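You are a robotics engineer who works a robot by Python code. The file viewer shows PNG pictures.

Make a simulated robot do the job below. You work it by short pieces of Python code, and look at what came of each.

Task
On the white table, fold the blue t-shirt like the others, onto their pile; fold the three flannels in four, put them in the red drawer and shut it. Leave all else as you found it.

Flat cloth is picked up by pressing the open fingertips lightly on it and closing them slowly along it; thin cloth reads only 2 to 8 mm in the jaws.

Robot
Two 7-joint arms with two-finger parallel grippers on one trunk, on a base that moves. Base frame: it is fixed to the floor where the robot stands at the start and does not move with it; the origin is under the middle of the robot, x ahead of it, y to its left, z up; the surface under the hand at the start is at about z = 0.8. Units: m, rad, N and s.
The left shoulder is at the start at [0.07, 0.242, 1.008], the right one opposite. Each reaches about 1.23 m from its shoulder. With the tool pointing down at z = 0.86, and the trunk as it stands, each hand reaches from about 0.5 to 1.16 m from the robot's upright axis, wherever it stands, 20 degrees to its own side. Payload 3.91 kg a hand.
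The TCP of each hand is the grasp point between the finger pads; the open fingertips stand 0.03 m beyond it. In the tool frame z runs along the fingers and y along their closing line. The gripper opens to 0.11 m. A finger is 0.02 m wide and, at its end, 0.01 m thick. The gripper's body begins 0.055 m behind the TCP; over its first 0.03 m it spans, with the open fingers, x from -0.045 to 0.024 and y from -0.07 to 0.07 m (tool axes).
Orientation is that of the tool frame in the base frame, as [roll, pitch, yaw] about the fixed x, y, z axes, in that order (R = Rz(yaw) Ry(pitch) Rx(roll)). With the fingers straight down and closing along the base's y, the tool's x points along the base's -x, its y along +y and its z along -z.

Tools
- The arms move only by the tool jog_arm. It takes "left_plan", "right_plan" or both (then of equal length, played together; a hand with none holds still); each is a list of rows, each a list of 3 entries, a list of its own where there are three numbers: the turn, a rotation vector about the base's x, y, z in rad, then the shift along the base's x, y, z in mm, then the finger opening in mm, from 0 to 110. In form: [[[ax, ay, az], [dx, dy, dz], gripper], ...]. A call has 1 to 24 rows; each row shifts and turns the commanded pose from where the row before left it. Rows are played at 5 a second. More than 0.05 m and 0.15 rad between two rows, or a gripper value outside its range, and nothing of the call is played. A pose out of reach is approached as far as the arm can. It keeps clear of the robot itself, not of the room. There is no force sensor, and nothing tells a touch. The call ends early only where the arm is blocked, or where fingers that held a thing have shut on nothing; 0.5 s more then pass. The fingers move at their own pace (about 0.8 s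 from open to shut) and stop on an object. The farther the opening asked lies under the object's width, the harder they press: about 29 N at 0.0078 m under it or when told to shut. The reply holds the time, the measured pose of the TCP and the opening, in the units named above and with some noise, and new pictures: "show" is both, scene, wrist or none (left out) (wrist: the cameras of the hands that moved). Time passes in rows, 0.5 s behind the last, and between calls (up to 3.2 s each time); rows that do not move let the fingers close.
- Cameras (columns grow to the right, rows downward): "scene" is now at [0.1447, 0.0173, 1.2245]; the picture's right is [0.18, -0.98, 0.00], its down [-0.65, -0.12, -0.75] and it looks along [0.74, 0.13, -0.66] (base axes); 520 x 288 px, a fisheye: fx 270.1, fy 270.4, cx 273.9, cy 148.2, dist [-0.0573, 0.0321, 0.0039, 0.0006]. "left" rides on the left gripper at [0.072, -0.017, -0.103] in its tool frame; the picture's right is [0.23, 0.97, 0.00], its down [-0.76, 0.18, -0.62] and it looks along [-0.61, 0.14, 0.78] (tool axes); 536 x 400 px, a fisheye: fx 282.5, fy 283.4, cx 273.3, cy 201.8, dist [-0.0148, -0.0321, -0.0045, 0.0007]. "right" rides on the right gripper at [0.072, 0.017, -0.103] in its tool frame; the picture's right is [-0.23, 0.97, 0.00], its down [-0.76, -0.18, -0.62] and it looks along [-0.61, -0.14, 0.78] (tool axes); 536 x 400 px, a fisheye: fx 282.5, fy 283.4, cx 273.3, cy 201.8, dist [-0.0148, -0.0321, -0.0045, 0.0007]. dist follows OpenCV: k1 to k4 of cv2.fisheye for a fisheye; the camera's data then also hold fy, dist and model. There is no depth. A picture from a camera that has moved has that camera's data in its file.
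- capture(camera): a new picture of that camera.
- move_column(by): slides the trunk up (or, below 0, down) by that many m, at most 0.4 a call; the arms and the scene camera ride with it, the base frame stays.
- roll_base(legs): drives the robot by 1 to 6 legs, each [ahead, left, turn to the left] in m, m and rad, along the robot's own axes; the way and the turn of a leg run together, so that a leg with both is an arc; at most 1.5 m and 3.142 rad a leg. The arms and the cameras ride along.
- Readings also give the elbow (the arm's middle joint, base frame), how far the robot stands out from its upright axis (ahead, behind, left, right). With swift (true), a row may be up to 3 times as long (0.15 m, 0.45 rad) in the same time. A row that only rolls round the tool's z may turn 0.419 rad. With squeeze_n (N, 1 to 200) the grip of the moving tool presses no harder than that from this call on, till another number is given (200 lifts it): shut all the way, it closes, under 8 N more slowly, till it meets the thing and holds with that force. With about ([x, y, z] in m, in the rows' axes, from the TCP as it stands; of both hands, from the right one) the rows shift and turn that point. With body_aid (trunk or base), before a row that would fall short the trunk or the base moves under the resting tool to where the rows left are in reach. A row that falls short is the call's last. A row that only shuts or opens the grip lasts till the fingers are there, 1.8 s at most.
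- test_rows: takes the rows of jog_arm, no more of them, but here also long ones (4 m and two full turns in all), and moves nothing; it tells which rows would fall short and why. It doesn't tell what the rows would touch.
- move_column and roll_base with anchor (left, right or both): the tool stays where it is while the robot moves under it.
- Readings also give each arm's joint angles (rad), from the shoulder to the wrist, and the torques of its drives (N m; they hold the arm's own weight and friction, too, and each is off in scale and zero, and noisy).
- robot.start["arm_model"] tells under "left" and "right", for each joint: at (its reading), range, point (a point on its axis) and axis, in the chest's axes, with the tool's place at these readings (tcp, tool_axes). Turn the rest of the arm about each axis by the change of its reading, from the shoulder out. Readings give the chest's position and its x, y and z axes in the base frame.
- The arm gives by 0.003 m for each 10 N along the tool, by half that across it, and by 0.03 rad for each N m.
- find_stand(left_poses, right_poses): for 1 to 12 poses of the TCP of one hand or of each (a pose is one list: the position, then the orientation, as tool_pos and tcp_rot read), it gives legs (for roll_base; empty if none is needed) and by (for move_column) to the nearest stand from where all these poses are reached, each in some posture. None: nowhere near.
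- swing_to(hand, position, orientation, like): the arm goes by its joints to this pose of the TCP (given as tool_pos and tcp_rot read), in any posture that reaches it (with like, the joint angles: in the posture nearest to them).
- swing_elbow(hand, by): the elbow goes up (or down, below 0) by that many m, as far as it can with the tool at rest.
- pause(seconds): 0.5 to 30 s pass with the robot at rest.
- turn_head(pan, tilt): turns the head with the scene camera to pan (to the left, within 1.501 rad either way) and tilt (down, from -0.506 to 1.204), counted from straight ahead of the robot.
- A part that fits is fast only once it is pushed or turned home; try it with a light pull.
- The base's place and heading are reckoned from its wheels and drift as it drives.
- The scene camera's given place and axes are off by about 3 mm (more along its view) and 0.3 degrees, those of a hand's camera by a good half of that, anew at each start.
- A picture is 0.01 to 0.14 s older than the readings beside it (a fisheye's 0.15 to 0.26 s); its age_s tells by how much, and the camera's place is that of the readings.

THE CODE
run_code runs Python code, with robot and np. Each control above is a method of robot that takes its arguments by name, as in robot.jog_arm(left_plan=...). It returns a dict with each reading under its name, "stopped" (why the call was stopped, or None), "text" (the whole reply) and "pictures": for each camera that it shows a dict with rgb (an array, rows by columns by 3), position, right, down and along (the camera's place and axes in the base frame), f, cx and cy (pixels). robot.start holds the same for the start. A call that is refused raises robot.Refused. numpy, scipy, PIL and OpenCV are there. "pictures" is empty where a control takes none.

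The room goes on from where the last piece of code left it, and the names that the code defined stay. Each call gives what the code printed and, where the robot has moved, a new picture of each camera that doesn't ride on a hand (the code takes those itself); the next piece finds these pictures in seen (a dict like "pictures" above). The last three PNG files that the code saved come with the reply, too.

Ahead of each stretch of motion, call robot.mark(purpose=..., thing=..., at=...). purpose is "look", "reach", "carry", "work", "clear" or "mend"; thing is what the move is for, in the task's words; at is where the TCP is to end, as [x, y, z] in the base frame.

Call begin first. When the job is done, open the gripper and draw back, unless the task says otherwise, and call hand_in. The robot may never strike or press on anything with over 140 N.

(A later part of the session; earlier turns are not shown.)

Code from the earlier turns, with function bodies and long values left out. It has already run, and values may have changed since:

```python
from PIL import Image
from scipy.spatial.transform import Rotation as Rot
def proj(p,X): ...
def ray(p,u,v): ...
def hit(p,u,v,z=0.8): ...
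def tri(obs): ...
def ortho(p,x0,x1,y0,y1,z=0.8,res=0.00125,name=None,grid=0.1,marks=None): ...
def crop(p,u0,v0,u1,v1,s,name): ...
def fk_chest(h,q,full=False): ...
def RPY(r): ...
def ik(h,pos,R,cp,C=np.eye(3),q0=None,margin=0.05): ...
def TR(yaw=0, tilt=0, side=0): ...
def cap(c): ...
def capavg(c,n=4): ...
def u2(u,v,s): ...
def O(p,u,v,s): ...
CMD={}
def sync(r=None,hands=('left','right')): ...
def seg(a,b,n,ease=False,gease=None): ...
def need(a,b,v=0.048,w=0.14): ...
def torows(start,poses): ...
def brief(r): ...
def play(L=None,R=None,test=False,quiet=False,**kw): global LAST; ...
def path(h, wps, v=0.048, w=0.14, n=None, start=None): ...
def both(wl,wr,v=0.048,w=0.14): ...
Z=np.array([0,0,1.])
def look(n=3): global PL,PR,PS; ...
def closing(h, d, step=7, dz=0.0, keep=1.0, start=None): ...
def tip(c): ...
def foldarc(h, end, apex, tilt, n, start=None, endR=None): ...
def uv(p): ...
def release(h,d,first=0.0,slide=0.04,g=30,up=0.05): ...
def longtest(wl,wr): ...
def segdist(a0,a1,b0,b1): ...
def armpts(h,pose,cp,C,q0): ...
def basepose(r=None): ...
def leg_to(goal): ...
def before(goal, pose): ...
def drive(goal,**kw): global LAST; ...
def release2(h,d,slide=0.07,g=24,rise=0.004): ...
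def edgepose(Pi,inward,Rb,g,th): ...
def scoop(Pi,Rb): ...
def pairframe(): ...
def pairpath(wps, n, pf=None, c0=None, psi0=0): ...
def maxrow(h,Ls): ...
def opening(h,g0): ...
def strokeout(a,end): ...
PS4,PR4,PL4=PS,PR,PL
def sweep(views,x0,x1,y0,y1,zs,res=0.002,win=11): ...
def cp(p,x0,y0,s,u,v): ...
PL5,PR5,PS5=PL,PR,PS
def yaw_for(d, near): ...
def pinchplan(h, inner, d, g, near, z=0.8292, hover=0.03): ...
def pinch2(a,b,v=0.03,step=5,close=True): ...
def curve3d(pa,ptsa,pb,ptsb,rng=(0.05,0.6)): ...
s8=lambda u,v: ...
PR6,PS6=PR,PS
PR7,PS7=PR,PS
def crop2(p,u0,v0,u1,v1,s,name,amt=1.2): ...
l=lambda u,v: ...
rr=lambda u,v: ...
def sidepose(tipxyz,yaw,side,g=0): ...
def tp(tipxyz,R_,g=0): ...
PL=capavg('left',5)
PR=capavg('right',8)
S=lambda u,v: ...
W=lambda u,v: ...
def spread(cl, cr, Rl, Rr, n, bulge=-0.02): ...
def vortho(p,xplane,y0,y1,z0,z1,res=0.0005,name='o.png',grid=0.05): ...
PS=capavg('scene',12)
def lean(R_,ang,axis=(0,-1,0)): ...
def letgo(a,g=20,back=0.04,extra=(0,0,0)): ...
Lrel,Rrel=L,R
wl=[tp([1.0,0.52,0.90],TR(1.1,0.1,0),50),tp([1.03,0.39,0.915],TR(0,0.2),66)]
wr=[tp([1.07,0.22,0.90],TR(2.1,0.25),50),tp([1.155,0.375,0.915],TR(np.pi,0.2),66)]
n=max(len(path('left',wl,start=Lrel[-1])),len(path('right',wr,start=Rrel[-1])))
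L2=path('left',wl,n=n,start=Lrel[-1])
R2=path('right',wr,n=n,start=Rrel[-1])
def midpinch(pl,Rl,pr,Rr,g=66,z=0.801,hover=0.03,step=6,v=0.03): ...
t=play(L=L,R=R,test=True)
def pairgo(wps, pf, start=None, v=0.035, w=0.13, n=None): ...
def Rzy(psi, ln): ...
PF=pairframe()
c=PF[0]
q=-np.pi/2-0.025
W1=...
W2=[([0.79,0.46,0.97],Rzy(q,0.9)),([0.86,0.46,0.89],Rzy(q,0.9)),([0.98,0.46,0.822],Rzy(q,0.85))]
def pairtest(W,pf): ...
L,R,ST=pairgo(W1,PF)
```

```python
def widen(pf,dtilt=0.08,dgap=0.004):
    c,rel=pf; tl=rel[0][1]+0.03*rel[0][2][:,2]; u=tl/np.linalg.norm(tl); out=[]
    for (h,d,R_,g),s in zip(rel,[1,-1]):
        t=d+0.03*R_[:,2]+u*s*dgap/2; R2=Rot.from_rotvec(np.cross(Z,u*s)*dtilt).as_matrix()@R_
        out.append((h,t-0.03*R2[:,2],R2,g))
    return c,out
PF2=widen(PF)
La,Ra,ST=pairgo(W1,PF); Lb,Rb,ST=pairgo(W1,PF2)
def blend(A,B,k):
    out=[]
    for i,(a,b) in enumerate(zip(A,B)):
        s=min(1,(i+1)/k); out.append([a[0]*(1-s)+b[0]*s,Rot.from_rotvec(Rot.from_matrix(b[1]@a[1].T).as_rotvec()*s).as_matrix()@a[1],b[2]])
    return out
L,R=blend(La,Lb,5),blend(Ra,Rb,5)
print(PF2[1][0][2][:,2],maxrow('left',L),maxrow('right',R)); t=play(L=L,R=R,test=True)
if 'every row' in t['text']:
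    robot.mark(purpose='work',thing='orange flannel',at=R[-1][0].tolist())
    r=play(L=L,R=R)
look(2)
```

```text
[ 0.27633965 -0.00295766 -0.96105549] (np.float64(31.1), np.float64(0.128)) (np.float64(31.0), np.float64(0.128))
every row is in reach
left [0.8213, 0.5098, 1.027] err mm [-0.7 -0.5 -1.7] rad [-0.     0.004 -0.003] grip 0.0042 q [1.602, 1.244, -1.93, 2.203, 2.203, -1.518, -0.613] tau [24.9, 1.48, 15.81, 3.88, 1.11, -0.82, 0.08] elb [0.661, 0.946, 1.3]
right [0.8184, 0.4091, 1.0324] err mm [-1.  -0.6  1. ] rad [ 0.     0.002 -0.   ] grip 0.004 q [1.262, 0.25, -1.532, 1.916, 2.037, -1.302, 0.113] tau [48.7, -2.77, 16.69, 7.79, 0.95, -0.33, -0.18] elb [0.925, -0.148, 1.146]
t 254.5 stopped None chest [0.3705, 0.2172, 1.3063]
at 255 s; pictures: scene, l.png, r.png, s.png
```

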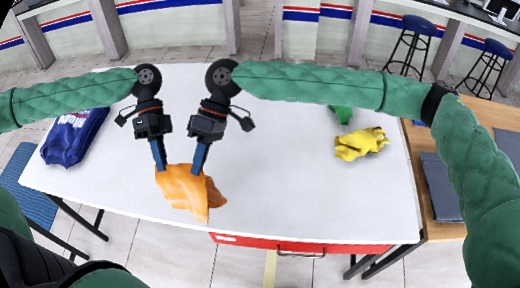

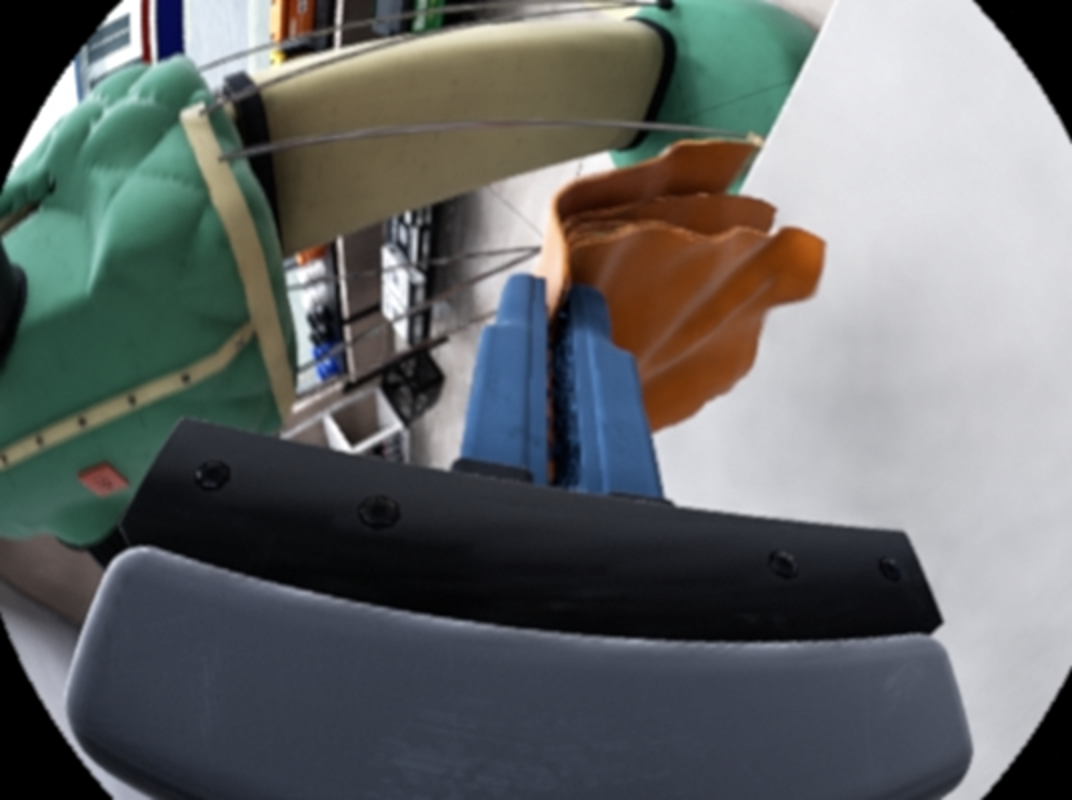

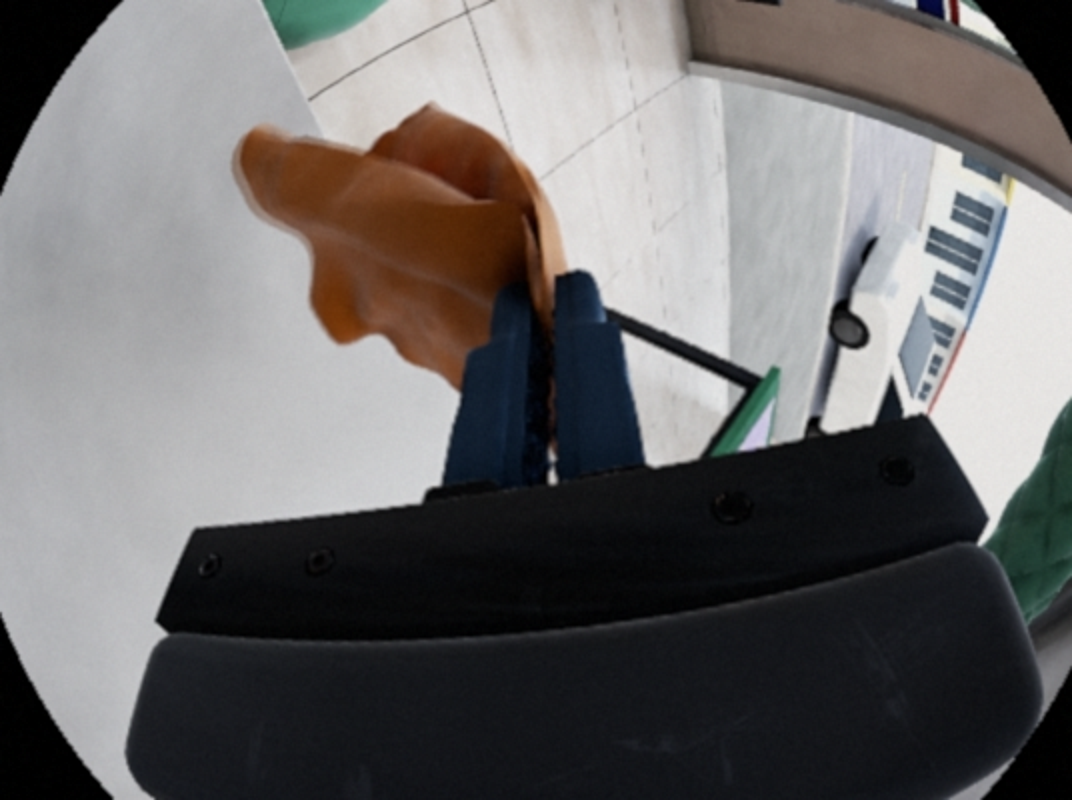

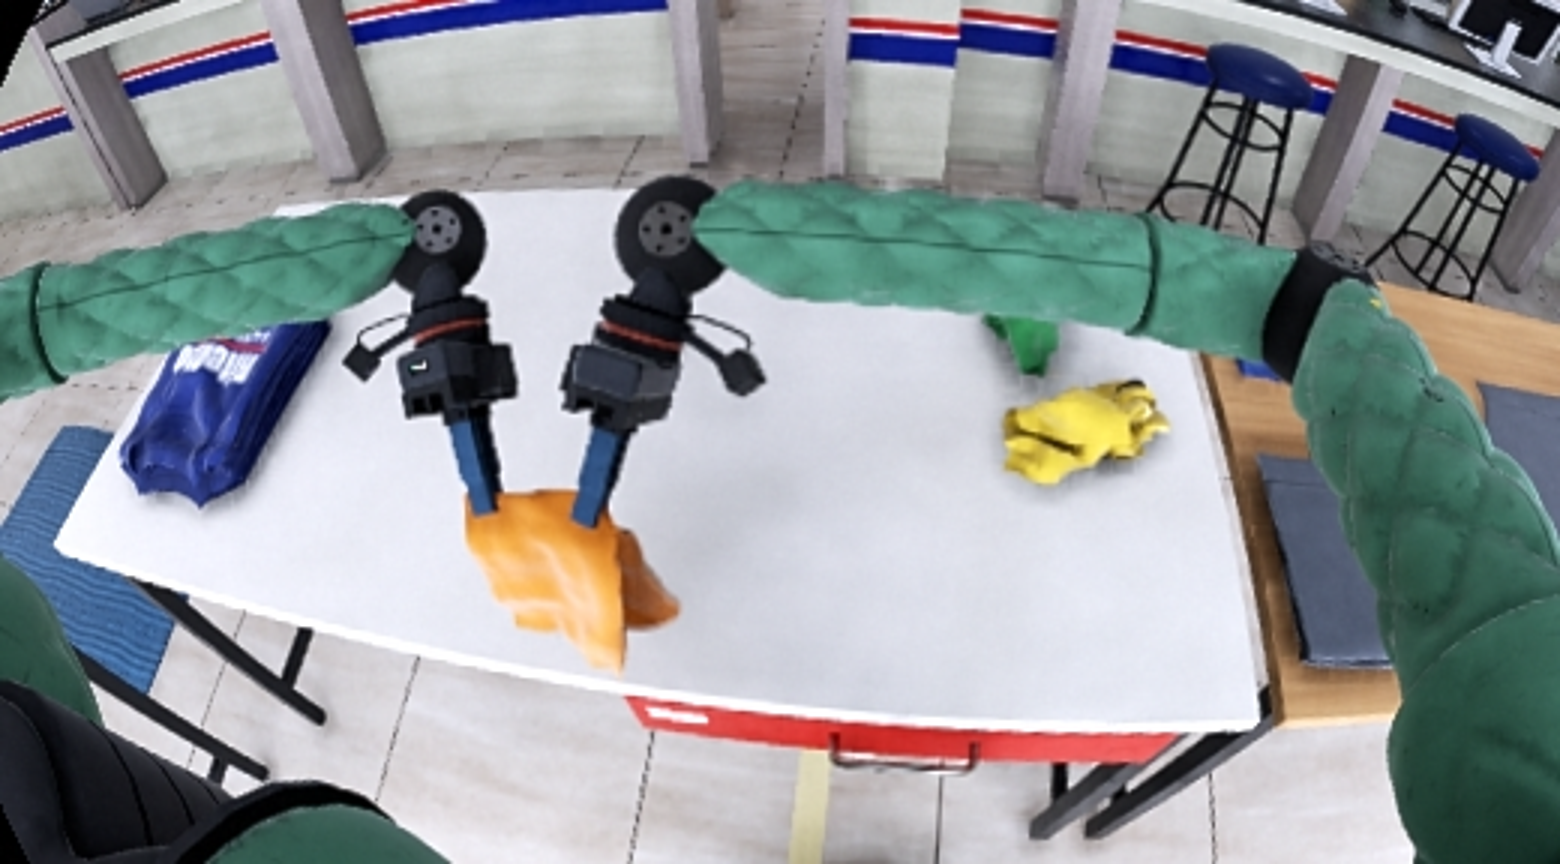

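```python
look(6)
def gam(p,g=0.7): q=dict(p); q['rgb']=np.clip(255*(p['rgb']/255)**g,0,255).astype(np.uint8); return q
crop2(gam(PL),240,50,430,230,5,'a.png')
crop2(gam(PR),100,30,310,210,5,'b.png')
crop2(PS,140,150,240,235,10,'s.png',amt=1.0)
```

```text
at 255 s; pictures: a.png, b.png, s.png
```

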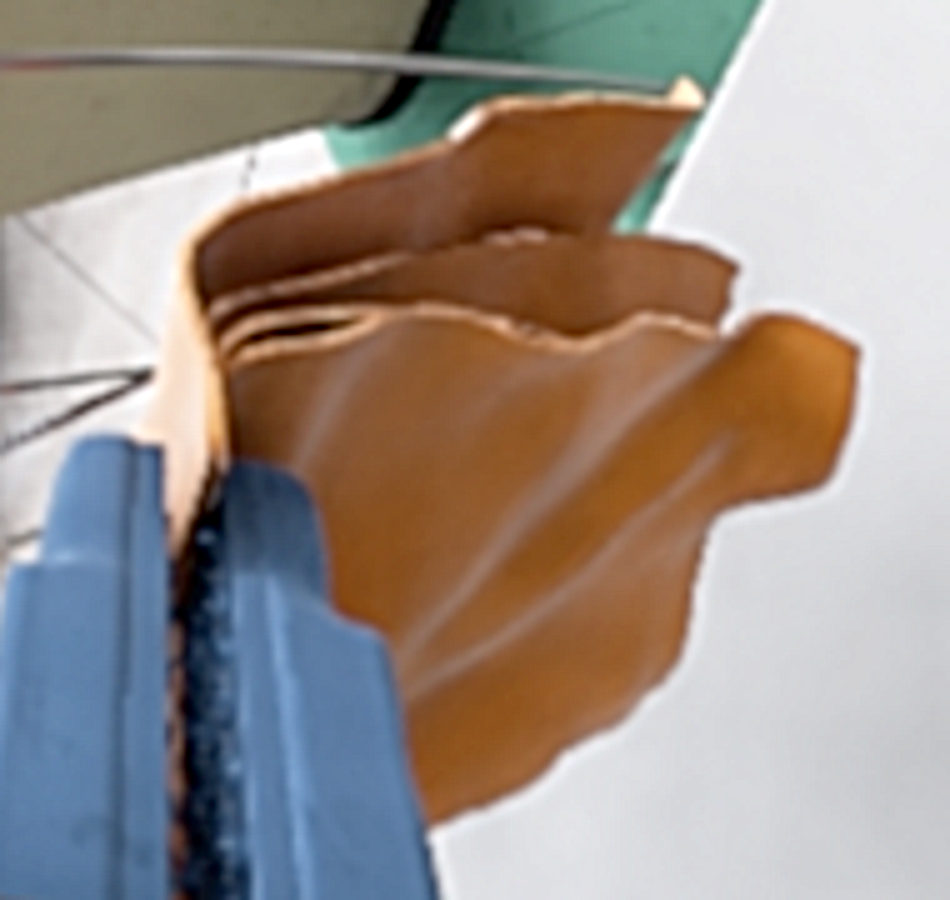

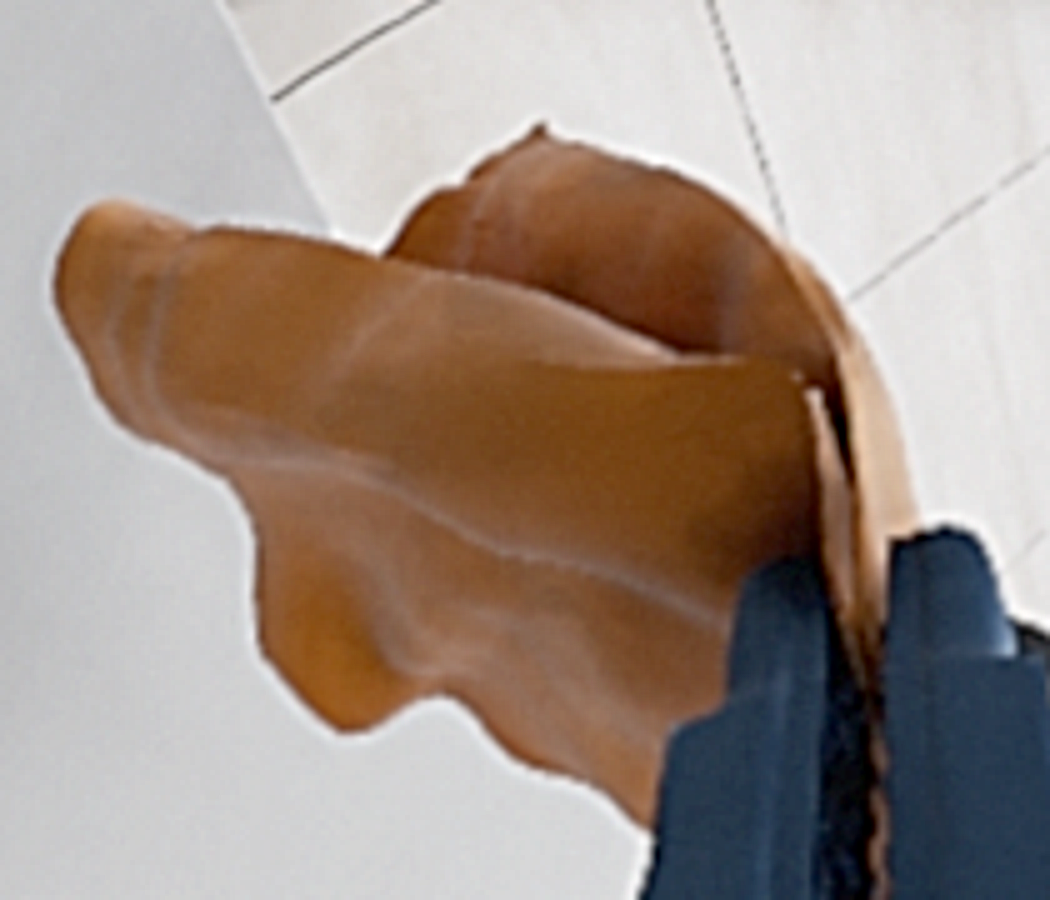

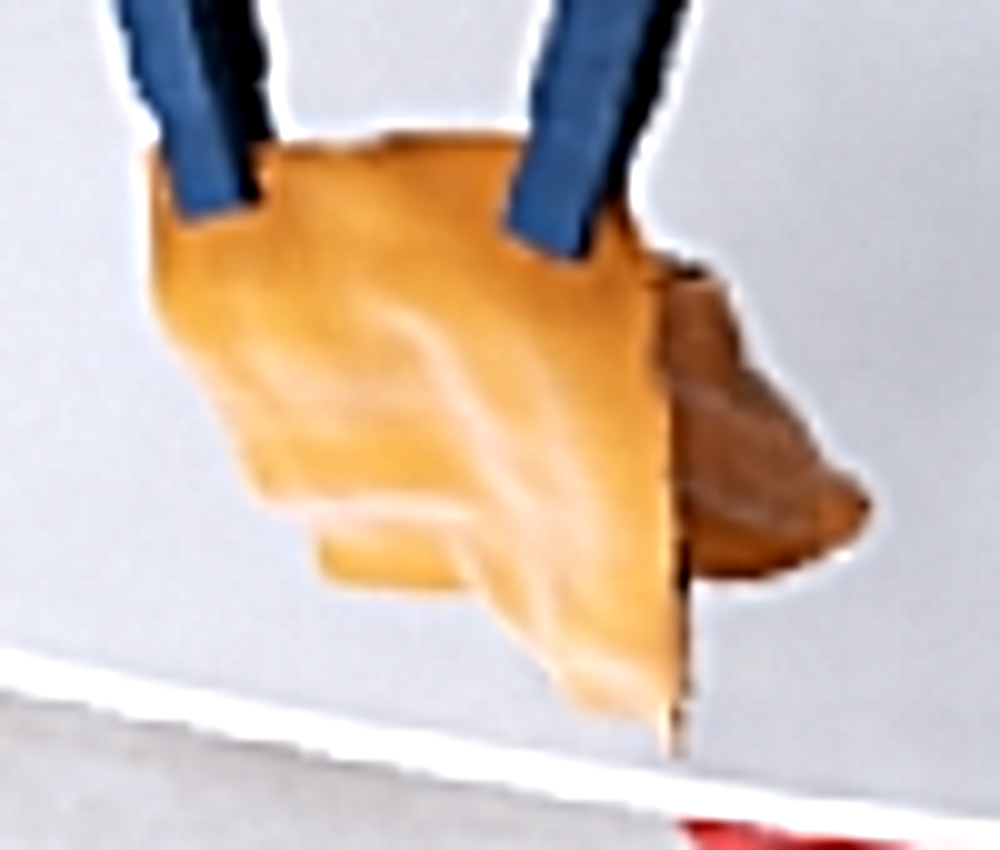

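```python
S=lambda u,v:cp(PS,140,150,10,u,v); Wr=lambda u,v:cp(PR,100,30,5,u,v); Wl=lambda u,v:cp(PL,240,50,5,u,v)
for nm,obs in [('G',[S(680,755),Wr(542,125)]),('F',[S(865,505),Wr(105,205)]),('B',[S(320,575),Wl(690,100)]),('A',[Wr(345,735),Wl(860,350)])]:
    X,e=tri(obs); print(nm,X.round(3),e)
print(tip(CMD['left']),tip(CMD['right']))
```

```text
G [0.731 0.404 0.876] [array([-0.1, -0.1]), array([-0.2, -0.3])]
F [0.809 0.367 0.874] [array([0.1, 0. ]), array([0.2, 0.3])]
B [0.774 0.518 0.868] [array([ 0.4, -0.2]), array([-0.4, -1.3])]
A [0.824 0.494 0.86 ] [array([ 1.8, -1.3]), array([2.1, 1.6])]
[0.80109712 0.5019736  1.00887036] [0.79890288 0.4180264  1.01112964]
at 255 s; pictures: none, as the robot has not moved
```

```python
W2=[([0.785,0.48,0.968],Rzy(q,0.9)),([0.86,0.48,0.915],Rzy(q,0.92)),([0.94,0.48,0.858],Rzy(q,0.9)),([0.995,0.48,0.828],Rzy(q,0.85))]
L,R,ST2=pairgo(W2,PF2,start=ST,v=0.028)
print(len(L),maxrow('left',L)); t=play(L=L,R=R,test=True)
def lowest(pose):
    p,R_,g=pose; pts=[[x,y,z] for x in (-0.045,0.024) for y in (-0.07,0.07) for z in (-0.055,-0.085)]+[[x,y*(g/2000+0.01),0.03] for x in (-0.01,0.01) for y in (-1,1)]
    P_=p+np.array(pts)@R_.T; return P_[:8,2].min().round(4),P_[8:,2].min().round(4)
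print(lowest(L[-1]),lowest(R[-1]))
if 'every row' in t['text']:
    r=play(L=L,R=R)
look(3)
crop2(gam(PL),140,0,480,260,3,'a.png')
crop2(gam(PR),60,0,400,260,3,'b.png')
crop2(PS,130,100,260,225,8,'s.png',amt=1.0)
```

```text
13 (np.float64(26.0), np.float64(0.043))
every row is in reach
(np.float64(0.8226), np.float64(0.8172)) (np.float64(0.8274), np.float64(0.8201))
left [1.0182, 0.5297, 0.8436] err mm [ 0.3 -0.6 -2. ] rad [-0.002  0.001  0.001] grip 0.0042 q [1.398, 0.899, -1.969, 1.557, 2.22, -1.545, -0.962] tau [39.36, 6.31, 16.55, 1.71, 0.98, -0.92, 0.09] elb [0.806, 0.842, 1.23]
right [1.0147, 0.4288, 0.8483] err mm [-0.7 -0.9 -0.1] rad [0.002 0.004 0.001] grip 0.004 q [1.145, 0.091, -1.585, 1.246, 2.054, -1.484, -0.379] tau [55.61, -4.71, 14.83, 6.62, 0.74, -0.67, -0.18] elb [0.913, -0.061, 1.083]
t 258.3 stopped None chest [0.3738, 0.2173, 1.3063]
at 258 s; pictures: scene, a.png, b.png, s.png
```

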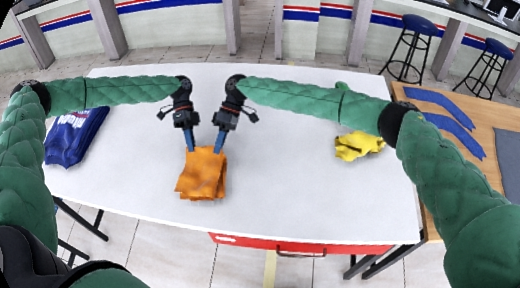

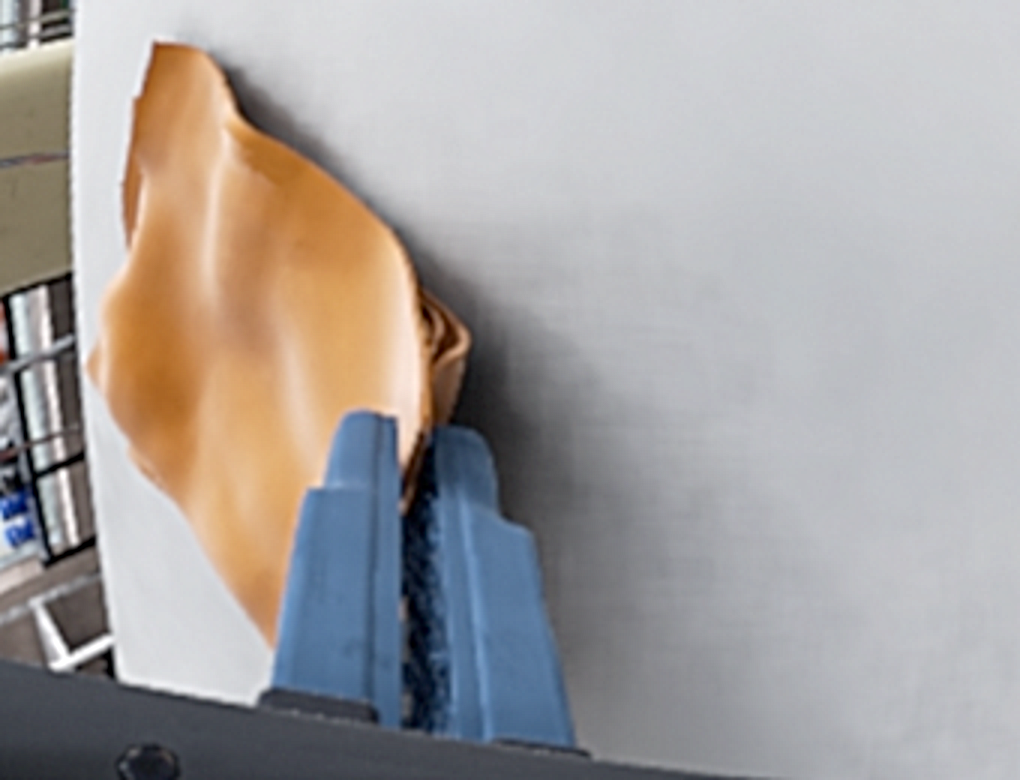

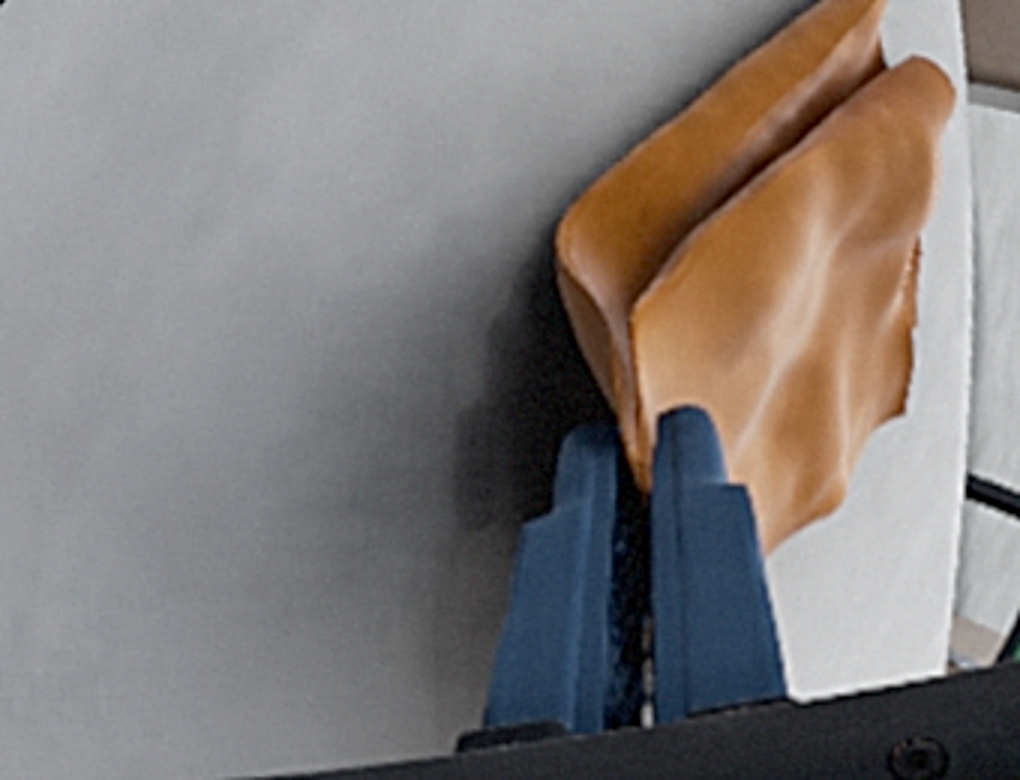

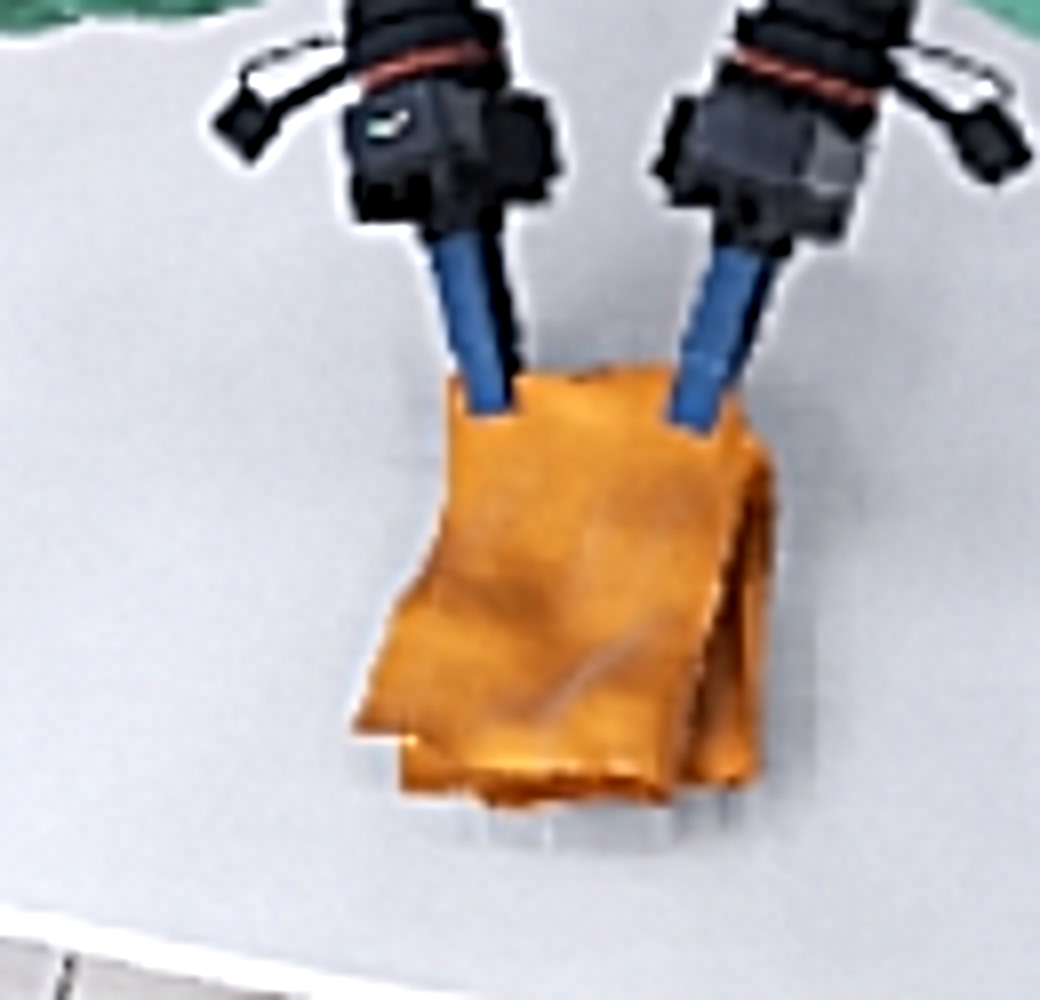

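```python
def letgo2(a,g=22,down=0.004,back=0.04,extra=(0.012,0,-0.004)):
    a=[a[0]-Z*down,a[1],0]; return [a]+letgo(a,g,back,extra)
L=letgo2(CMD['left']);R=letgo2(CMD['right'])
print([lowest(p) for p in L[:2]])
wl=[tp([1.02,0.56,0.93],TR(-np.pi/2,0.1,0.3),44),tp([0.98,0.46,0.99],TR(-1.2,0.0),44)]
wr=[tp([1.05,0.36,0.93],TR(np.pi/2,0.2,-0.4),44),tp([1.10,0.16,0.99],TR(1.2,0.0),44)]
print(wl[0][1][:,2],wr[0][1][:,2],CMD['left'][1][:,2])
```

```text
[(np.float64(0.8186), np.float64(0.8132)), (np.float64(0.8186), np.float64(0.805))]
[ 0.29552021 -0.09537451 -0.95056379] [ 0.38941834  0.18298657 -0.9027011 ] [-0.72853257 -0.27617936 -0.62686941]
at 258 s; pictures: none, as the robot has not moved
```

```python
wl=[tp([1.04,0.54,0.92],TR(-np.pi/2,0.15,-0.5),40),tp([0.97,0.42,0.97],TR(-1.45,-0.1,0),44)]
wr=[tp([1.06,0.38,0.92],TR(np.pi/2,0.25,0.55),40),tp([1.10,0.02,0.97],TR(1.45,0.0),44)]
n=max(len(path('left',wl,start=L[-1])),len(path('right',wr,start=R[-1])))
L2=path('left',wl,n=n,start=L[-1]);R2=path('right',wr,n=n,start=R[-1])
print(n,maxrow('left',L+L2),maxrow('right',R+R2)); t=play(L=L+L2,R=R+R2,test=True)
if 'every row' in t['text']:
    robot.mark(purpose='clear',thing='orange flannel',at=L2[-1][0].tolist())
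    r=play(L=L+L2,R=R+R2)
look(5)
ortho(PL,0.78,1.08,0.33,0.63,z=0.815,res=0.0004,name='o.png',grid=0.05)
crop2(PS,150,125,250,215,10,'a.png',amt=1.0)
crop(gam(PR),0,0,536,400,2,'r.png')
```

```text
12 (np.float64(25.1), np.float64(0.09)) (np.float64(44.6), np.float64(0.117))
every row is in reach
left [0.9704, 0.4162, 0.9992] err mm [ 0.  -0.8 -0.7] rad [ 0.    -0.     0.001] grip 0.0422 q [1.719, 0.918, -1.993, 2.201, 1.44, -1.368, -0.129] tau [34.43, -1.69, 16.66, 1.68, 0.66, -0.27, 0.07] elb [0.805, 0.849, 1.345]
right [1.0985, 0.0179, 1.0013] err mm [-1.5 -2.1  1.3] rad [0.    0.004 0.006] grip 0.0436 q [1.492, 0.775, -1.677, 1.869, 1.464, -1.429, -0.384] tau [50.5, 0.14, 17.02, 2.22, 0.22, -0.31, -0.14] elb [0.819, -0.398, 1.271]
t 262.9 stopped None chest [0.3712, 0.2125, 1.307]
at 263 s; pictures: scene, o.png, a.png, r.png
```

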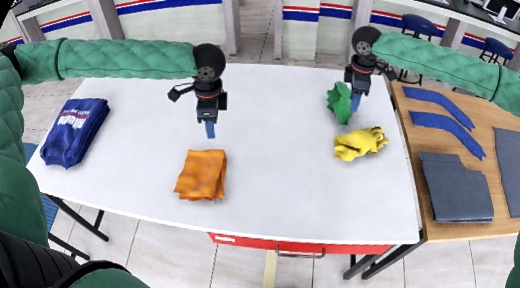

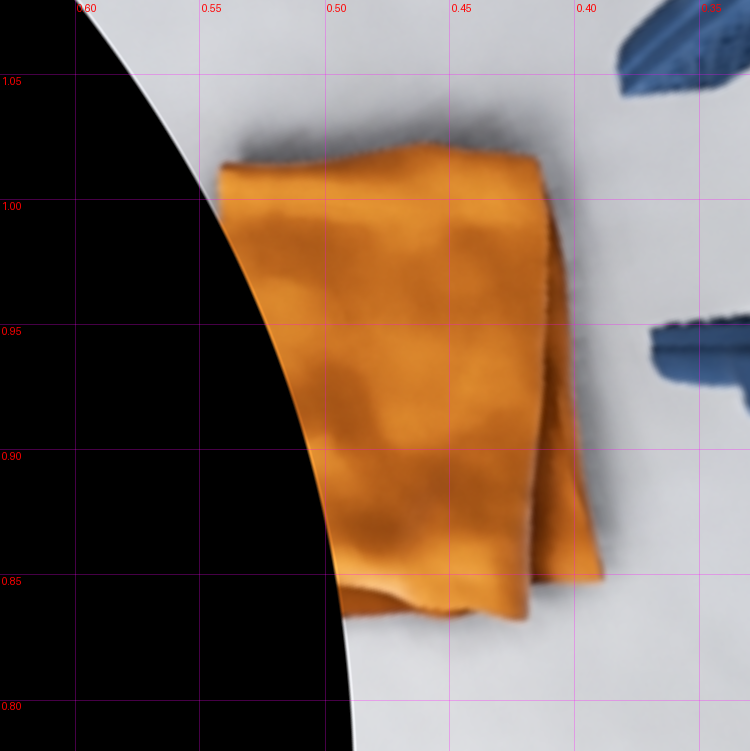

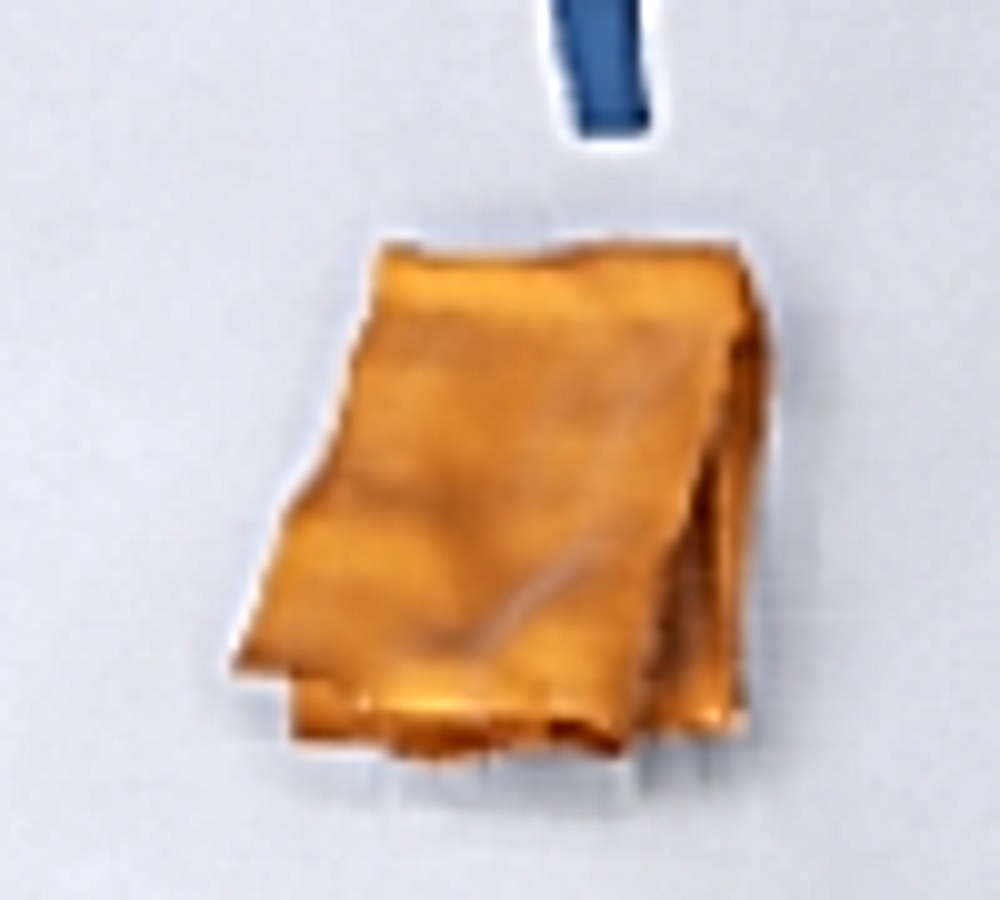

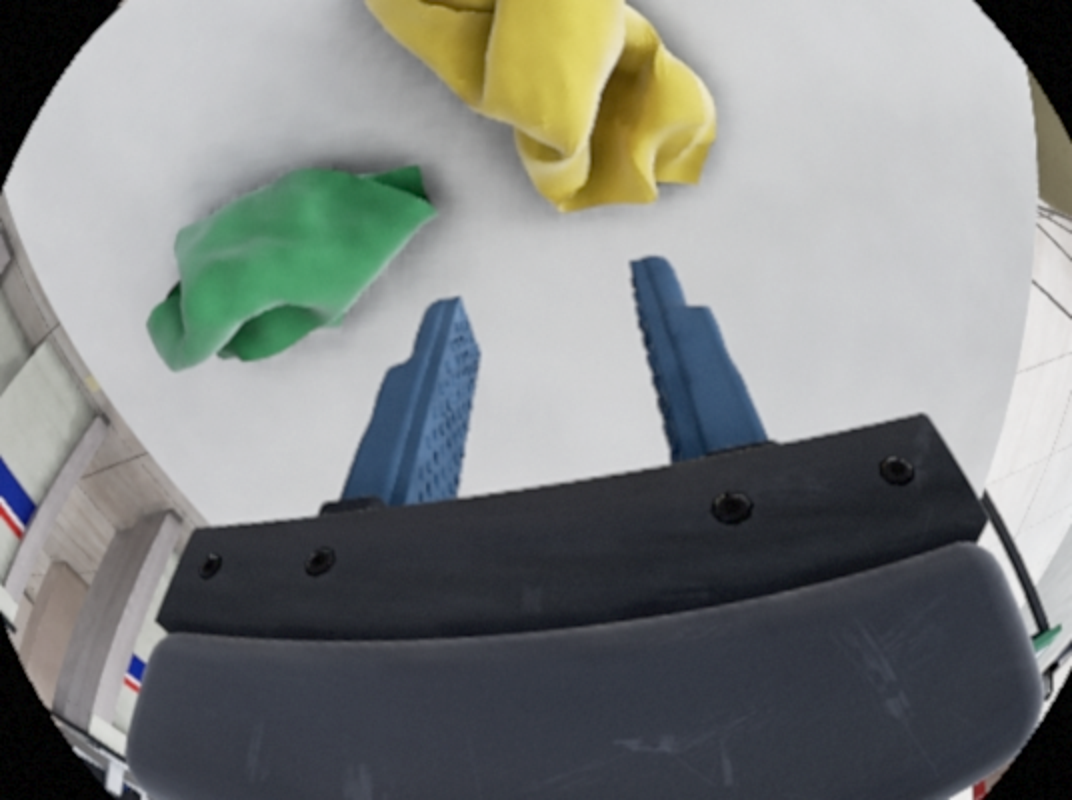

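```python
PR9,PS9,PL9=capavg('right',8),capavg('scene',12),capavg('left',4)
crop2(gam(PR9),170,0,380,130,5,'a.png')
crop2(PS9,322,112,402,172,13,'s.png',amt=1.0)
for n_,p in [('4',PR4),('5',PR5),('6',PR6),('7',PR7)]: print(n_,p['position'].round(3),p['along'].round(2))
ims=[ortho(gam(p),0.95,1.22,-0.22,0.12,z=0.82,res=0.0006,grid=0.05) for p in [PR4,PR5,PR6,PR7]]
w_,h_=ims[0].size; M=Image.new('RGB',(2*w_,2*h_))
for i,im in enumerate(ims): M.paste(im,((i%2)*w_,(i//2)*h_))
M.save('o.png')
```

```text
4 [0.894 0.03  1.202] [ 0.45  0.43 -0.78]
5 [ 0.813 -0.088  1.077] [ 0.31  0.54 -0.78]
6 [0.956 0.053 1.123] [ 0.3   0.55 -0.78]
7 [ 0.993 -0.148  1.102] [ 0.4   0.48 -0.78]
at 263 s; pictures: a.png, s.png, o.png
```

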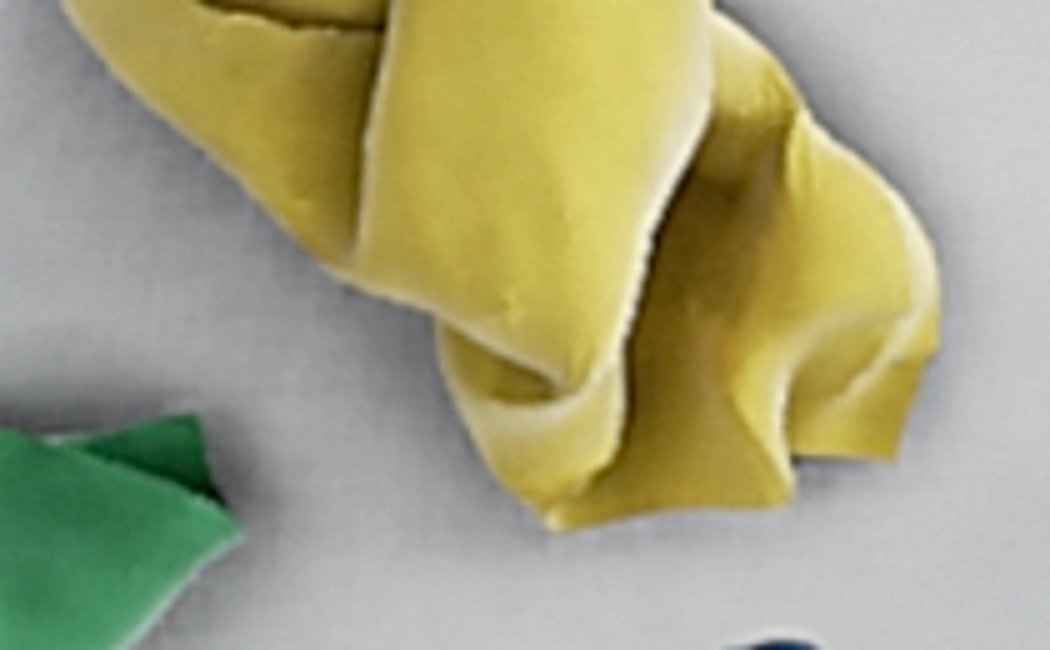

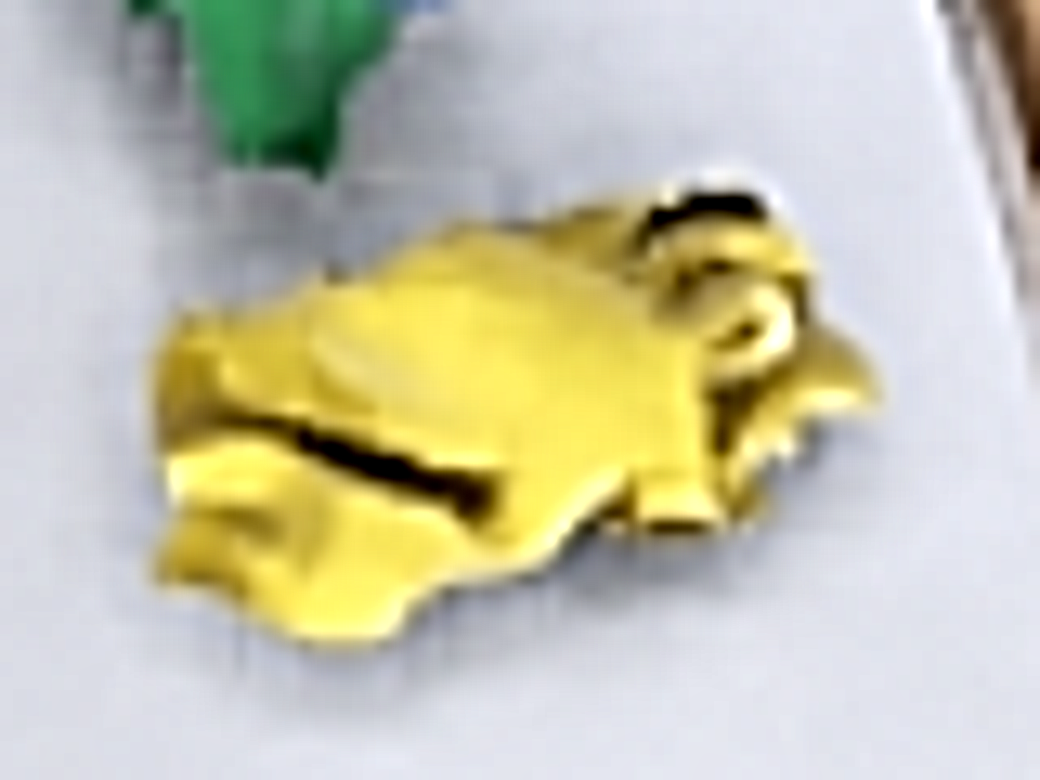

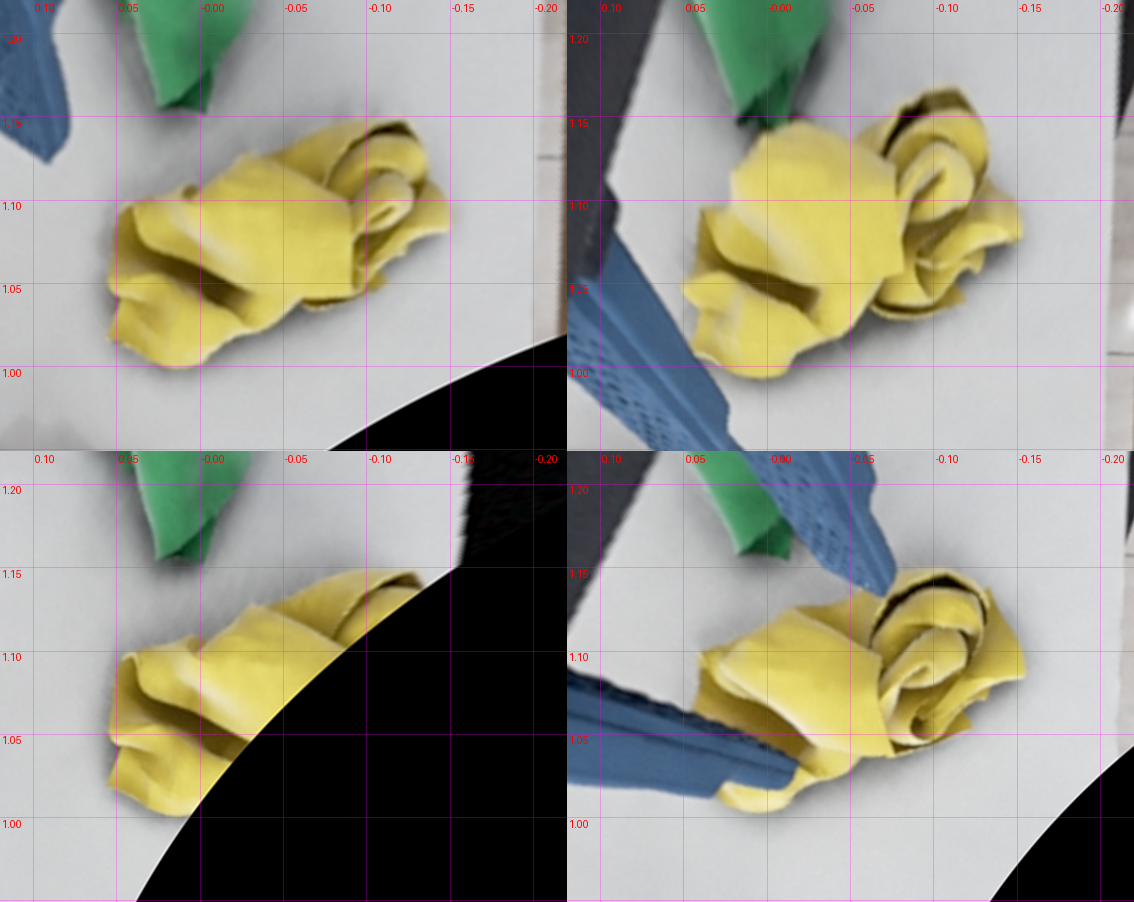

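```python
def zoomat(p,X,r,s,name,g=0.8):
    u,v=proj(p,np.array(X,float)); u0,v0=int(max(0,u-r)),int(max(0,v-r)); u1,v1=int(min(p['rgb'].shape[1],u+r)),int(min(p['rgb'].shape[0],v+r))
    crop2(gam(p,g),u0,v0,u1,v1,s,name); print(name,u0,v0,s); return lambda a,b:cp(p,u0,v0,s,a,b)
Z5=zoomat(PR5,[1.06,-0.04,0.83],85,6,'a.png',1.0)
Z7=zoomat(PR7,[1.06,-0.04,0.83],90,6,'b.png',1.0)
Z4=zoomat(PR4,[1.06,-0.04,0.83],75,7,'o.png',1.0)
```

```text
a.png 28 96 6
b.png 200 43 6
o.png 79 1 7
at 263 s; pictures: a.png, b.png, o.png
```

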